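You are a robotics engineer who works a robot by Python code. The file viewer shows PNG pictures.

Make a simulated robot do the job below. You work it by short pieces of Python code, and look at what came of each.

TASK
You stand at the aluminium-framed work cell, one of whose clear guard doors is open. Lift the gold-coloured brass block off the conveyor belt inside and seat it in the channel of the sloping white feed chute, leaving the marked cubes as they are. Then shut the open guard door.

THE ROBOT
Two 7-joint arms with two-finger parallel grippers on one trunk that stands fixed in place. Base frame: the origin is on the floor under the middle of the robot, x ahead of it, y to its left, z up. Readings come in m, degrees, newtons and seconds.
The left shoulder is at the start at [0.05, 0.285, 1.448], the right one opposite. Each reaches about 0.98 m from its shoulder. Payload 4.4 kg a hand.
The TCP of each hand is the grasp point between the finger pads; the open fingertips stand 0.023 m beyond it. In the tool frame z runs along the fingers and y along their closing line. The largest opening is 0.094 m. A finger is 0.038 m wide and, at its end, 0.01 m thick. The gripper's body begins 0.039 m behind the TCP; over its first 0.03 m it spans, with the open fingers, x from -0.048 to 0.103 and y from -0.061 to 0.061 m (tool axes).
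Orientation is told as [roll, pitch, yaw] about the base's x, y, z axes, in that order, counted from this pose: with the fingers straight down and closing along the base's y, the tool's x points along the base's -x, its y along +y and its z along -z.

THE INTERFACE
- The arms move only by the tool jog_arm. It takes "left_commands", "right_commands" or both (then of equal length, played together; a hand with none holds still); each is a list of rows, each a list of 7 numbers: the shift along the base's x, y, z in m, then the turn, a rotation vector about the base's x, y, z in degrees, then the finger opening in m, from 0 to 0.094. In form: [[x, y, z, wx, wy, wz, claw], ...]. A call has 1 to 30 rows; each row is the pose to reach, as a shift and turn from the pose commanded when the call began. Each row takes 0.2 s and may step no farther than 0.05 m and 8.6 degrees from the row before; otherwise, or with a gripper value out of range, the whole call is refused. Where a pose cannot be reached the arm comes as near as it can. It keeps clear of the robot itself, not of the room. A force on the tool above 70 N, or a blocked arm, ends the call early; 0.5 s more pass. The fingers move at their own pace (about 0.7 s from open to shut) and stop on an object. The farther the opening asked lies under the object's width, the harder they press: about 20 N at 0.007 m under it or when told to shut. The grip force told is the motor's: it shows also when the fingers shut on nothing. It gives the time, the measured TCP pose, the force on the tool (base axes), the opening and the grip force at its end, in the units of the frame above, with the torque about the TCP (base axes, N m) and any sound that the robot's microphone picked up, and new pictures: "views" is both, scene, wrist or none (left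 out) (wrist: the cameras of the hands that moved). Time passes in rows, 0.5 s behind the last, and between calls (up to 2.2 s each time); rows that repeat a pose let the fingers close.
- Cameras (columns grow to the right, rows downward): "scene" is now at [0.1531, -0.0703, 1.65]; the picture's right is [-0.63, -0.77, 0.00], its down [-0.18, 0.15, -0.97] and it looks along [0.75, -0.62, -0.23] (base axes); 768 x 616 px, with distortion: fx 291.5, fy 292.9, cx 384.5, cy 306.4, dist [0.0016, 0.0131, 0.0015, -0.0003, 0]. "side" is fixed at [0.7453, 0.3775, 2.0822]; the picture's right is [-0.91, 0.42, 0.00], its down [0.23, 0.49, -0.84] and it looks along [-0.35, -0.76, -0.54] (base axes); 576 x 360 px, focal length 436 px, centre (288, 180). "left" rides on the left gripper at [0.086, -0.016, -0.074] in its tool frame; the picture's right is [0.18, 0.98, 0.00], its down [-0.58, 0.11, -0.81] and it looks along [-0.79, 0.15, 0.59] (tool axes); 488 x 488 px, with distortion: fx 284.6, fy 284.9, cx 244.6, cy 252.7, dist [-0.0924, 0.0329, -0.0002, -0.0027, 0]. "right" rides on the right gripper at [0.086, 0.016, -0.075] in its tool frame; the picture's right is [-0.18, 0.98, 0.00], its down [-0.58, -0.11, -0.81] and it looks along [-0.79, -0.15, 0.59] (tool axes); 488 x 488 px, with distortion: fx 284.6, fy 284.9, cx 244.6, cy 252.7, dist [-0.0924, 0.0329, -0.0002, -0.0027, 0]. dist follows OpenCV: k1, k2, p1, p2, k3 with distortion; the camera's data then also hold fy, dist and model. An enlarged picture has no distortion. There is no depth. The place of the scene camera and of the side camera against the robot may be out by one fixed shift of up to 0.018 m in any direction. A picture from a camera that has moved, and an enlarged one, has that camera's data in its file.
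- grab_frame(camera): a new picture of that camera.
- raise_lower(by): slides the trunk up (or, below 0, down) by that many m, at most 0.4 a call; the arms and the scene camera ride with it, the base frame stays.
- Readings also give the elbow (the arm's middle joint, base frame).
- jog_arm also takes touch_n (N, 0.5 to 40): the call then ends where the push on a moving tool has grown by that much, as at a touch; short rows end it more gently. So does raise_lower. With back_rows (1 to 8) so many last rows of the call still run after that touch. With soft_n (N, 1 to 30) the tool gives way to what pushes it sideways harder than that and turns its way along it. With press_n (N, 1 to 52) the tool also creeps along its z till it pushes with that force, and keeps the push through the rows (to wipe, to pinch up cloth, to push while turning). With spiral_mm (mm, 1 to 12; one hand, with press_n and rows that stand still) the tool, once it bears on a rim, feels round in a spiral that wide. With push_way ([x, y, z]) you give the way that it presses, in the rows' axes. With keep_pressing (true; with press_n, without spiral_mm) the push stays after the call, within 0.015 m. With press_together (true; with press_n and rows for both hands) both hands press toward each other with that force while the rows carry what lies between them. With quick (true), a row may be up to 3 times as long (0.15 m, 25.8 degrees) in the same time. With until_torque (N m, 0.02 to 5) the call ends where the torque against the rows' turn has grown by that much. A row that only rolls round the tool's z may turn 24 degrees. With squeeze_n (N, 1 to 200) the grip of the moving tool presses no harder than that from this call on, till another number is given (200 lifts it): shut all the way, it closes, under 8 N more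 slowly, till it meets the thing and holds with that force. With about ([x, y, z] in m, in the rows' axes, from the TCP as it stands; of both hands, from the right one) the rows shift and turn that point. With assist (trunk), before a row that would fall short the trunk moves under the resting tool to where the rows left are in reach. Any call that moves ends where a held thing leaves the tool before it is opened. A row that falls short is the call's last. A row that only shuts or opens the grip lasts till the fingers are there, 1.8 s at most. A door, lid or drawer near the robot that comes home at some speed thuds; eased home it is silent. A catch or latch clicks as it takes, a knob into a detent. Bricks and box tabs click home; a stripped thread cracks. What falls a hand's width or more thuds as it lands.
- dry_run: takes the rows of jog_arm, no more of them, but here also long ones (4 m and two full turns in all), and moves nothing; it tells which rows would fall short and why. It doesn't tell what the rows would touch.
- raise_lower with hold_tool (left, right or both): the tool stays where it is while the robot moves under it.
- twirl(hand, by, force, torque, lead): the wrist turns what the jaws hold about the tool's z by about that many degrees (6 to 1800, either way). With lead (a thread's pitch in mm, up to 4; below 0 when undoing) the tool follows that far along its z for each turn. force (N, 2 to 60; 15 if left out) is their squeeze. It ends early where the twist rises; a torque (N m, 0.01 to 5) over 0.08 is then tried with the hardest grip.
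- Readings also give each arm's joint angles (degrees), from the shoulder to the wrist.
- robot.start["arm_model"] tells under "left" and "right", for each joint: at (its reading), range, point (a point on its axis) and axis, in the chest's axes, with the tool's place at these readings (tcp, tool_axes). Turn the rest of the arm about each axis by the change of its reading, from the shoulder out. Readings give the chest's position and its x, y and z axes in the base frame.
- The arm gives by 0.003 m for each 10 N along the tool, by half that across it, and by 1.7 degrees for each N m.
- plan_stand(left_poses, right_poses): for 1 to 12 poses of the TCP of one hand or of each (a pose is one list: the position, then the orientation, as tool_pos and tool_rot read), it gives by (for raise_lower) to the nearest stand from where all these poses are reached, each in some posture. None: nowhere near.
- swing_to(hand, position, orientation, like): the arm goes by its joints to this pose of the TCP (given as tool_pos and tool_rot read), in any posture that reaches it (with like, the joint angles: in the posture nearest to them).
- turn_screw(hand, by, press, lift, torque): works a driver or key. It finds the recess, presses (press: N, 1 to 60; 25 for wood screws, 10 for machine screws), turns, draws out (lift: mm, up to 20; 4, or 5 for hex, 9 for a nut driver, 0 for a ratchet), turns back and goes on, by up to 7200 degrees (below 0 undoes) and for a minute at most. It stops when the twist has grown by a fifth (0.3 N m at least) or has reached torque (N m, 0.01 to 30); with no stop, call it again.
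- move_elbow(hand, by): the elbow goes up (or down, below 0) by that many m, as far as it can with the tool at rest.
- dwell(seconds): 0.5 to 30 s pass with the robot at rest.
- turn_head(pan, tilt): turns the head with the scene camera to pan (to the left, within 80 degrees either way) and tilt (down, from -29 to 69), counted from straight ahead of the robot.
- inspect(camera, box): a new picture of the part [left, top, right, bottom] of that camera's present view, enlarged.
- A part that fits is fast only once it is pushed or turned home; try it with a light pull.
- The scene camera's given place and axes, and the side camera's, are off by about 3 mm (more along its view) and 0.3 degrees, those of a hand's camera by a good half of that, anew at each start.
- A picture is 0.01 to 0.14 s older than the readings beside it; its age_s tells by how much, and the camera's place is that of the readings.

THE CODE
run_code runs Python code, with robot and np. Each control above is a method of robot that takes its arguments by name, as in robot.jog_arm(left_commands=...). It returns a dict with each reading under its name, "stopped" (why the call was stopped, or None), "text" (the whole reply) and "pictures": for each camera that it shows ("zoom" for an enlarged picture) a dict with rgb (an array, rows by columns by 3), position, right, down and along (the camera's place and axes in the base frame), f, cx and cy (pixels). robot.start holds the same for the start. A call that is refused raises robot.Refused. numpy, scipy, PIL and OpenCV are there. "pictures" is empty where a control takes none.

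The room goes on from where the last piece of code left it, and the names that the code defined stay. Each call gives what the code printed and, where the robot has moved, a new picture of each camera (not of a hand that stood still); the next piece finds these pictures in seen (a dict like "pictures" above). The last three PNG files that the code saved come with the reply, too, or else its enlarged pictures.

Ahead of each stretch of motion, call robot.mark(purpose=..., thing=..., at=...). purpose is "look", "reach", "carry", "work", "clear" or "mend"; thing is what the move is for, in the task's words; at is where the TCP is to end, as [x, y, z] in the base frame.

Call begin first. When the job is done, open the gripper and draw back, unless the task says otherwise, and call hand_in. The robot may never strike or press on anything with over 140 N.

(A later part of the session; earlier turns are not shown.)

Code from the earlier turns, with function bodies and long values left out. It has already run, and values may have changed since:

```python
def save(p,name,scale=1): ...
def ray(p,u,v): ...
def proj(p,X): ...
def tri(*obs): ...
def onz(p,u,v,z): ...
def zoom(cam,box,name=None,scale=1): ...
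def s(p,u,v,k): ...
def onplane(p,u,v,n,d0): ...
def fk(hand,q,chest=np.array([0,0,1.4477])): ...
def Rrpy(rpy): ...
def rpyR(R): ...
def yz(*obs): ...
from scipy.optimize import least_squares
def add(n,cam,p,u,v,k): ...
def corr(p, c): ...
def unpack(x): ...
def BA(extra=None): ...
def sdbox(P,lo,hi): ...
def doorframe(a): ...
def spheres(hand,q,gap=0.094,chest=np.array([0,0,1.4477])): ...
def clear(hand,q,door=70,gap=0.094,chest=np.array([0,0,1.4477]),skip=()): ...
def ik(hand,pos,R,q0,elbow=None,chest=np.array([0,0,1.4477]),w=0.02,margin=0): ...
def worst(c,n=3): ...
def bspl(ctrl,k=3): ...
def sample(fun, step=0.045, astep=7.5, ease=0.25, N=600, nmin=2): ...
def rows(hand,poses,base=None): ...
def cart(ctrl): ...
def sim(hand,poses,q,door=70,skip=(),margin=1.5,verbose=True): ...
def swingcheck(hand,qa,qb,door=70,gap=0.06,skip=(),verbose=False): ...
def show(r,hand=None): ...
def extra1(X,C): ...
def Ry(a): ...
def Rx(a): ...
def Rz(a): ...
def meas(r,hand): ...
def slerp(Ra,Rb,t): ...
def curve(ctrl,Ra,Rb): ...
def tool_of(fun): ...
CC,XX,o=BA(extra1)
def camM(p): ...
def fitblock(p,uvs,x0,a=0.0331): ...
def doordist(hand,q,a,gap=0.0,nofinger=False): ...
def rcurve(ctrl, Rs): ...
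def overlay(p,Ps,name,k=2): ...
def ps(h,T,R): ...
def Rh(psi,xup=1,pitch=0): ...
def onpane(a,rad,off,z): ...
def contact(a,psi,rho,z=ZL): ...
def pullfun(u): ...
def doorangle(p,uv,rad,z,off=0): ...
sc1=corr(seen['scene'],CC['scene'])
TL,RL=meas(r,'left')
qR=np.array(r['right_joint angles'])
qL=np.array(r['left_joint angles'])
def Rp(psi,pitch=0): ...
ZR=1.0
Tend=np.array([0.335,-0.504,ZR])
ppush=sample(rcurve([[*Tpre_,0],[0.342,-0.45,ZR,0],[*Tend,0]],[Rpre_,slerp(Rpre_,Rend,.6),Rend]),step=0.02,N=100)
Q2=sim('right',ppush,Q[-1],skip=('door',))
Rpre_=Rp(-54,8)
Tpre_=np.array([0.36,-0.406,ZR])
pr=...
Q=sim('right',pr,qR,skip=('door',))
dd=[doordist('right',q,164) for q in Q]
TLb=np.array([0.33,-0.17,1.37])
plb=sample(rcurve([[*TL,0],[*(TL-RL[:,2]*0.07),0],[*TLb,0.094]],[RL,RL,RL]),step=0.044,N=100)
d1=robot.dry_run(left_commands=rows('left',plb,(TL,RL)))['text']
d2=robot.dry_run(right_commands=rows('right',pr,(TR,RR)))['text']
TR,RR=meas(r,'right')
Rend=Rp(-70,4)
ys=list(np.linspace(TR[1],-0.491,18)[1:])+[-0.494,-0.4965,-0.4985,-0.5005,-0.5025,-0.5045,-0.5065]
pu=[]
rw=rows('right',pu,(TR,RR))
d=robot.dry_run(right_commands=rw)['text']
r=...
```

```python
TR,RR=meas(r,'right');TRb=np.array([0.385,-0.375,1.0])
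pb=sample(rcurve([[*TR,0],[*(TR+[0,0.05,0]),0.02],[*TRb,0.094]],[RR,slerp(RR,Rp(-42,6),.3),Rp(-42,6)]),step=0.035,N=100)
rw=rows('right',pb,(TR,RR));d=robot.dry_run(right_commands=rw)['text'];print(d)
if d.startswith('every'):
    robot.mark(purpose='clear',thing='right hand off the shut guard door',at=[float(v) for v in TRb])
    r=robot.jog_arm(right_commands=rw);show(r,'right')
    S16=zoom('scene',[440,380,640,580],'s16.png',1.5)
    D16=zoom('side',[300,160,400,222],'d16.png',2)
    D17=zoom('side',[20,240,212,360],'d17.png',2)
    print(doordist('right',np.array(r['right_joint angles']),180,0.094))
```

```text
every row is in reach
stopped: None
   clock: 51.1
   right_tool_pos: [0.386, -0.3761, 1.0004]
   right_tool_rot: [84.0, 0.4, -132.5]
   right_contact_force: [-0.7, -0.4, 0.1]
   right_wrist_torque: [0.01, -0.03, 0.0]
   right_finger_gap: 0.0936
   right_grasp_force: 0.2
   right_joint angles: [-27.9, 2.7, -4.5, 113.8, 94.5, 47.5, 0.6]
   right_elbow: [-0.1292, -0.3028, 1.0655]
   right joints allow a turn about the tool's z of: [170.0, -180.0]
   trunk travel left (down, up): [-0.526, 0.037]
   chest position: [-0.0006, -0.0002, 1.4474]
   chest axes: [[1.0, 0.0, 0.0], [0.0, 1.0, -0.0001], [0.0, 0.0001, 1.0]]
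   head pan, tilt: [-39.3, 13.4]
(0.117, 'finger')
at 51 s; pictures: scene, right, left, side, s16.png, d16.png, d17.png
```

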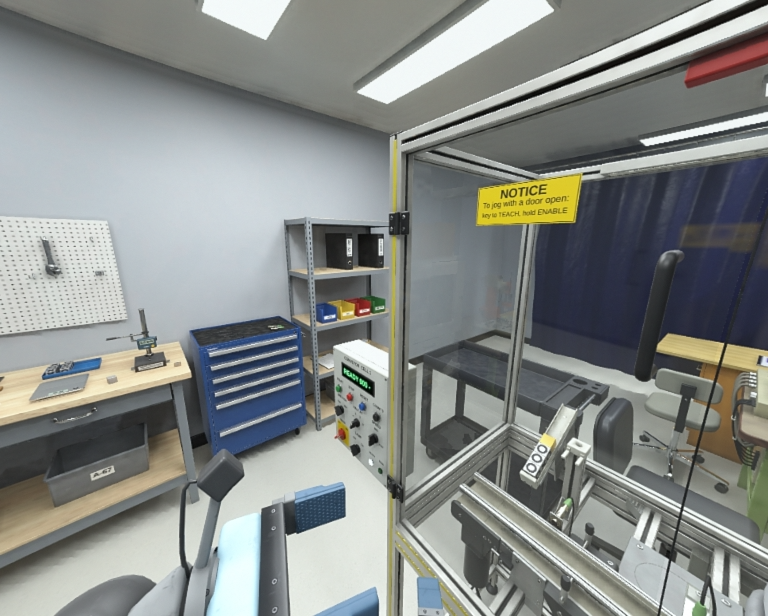

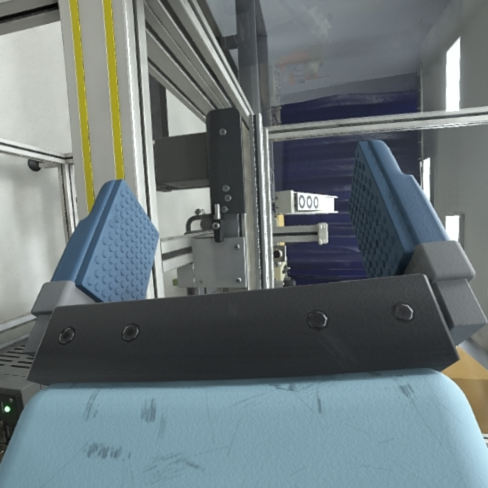

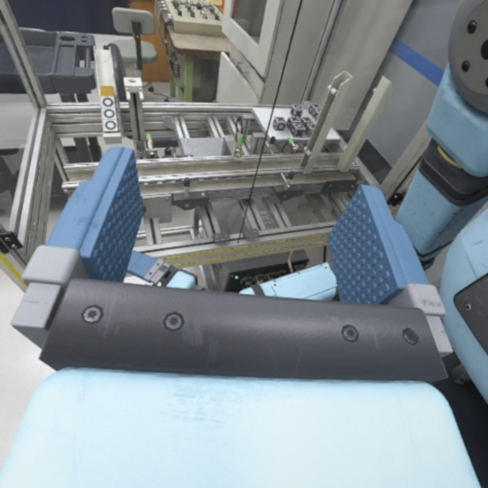

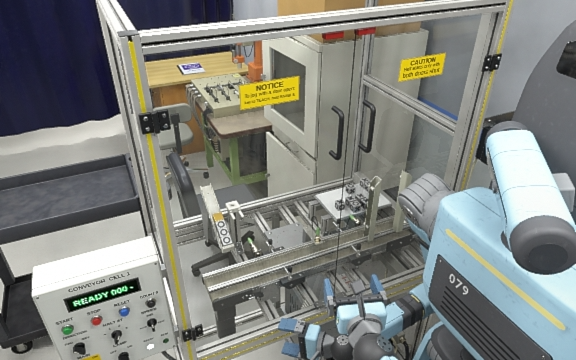

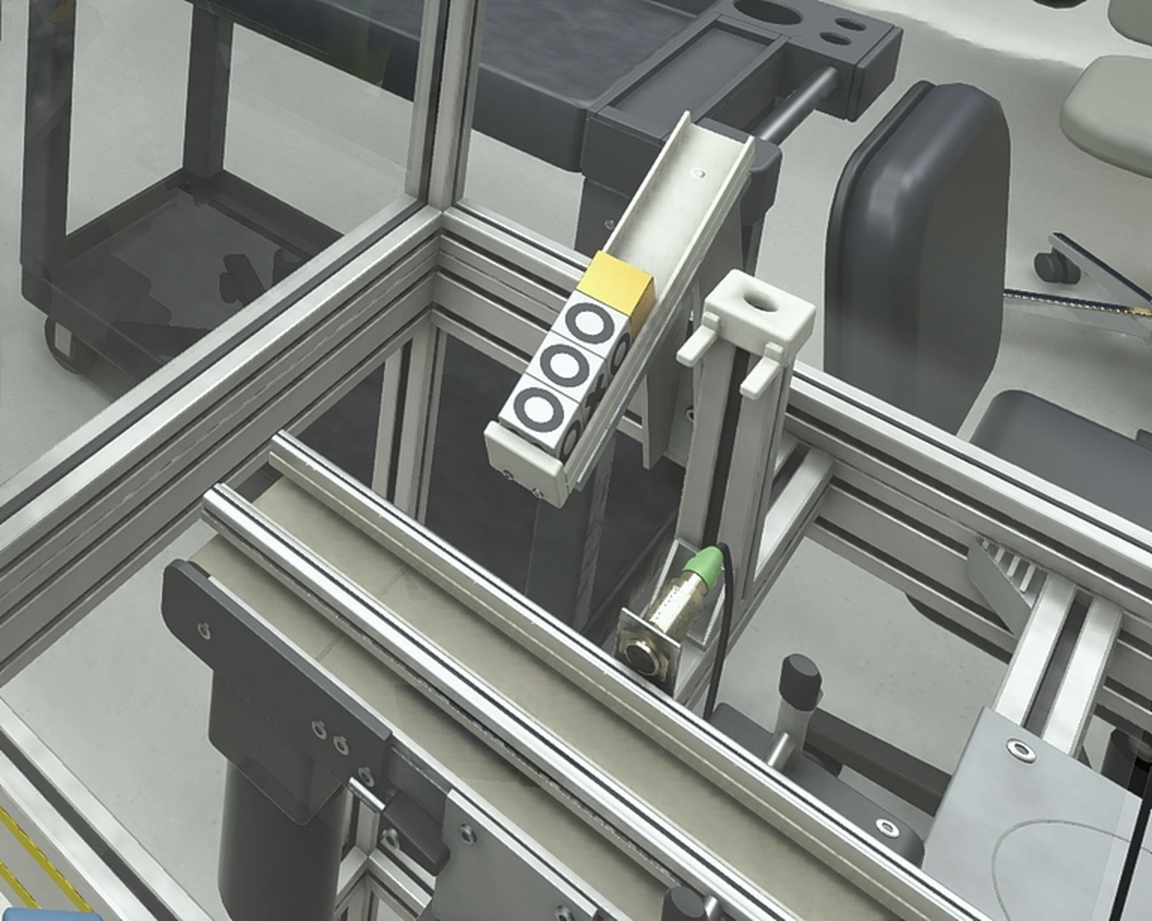

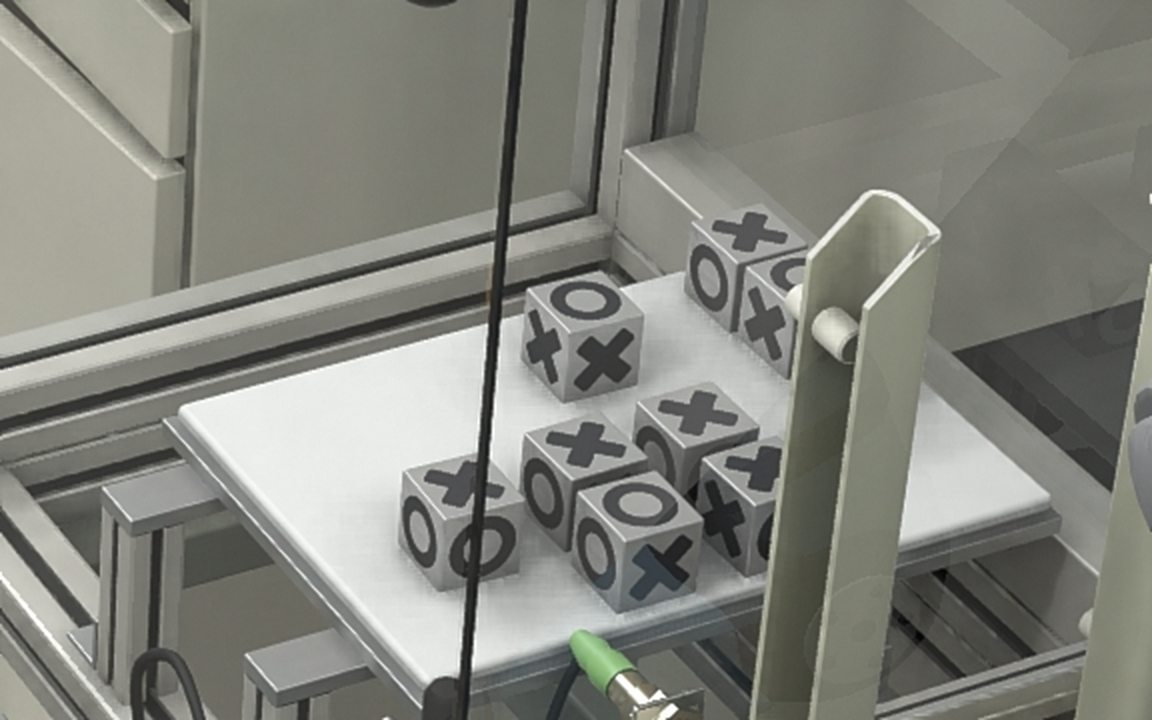

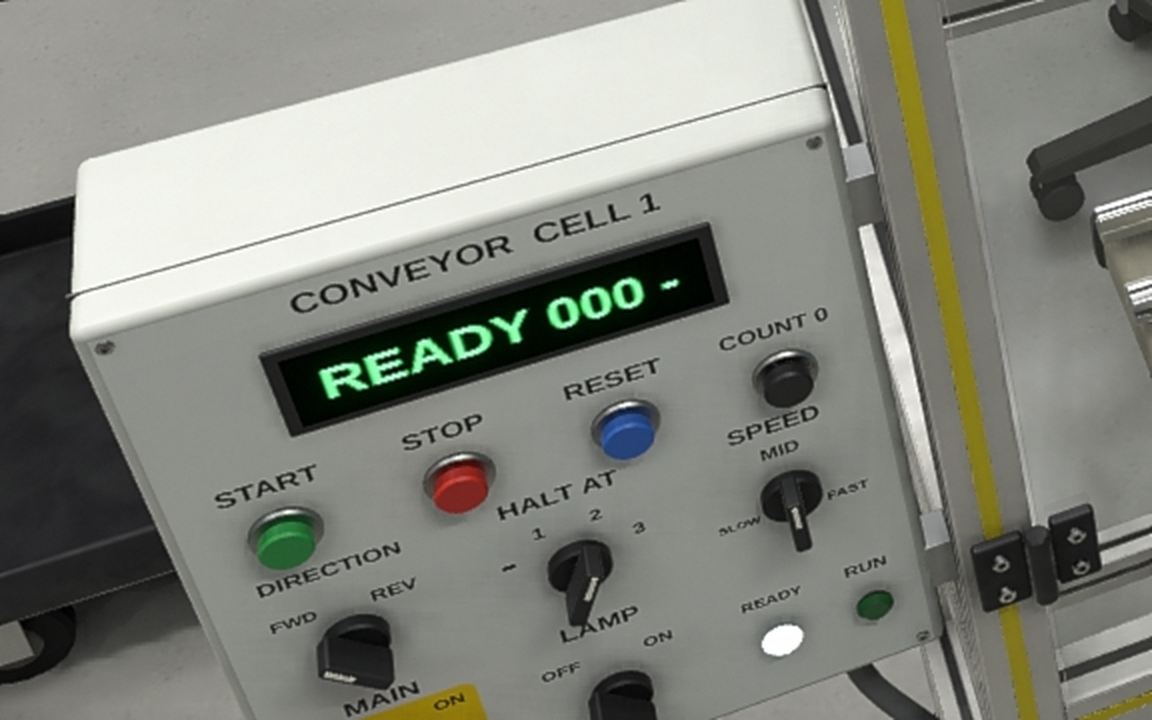

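Request:
hand_in()

```text
Handed in.
```

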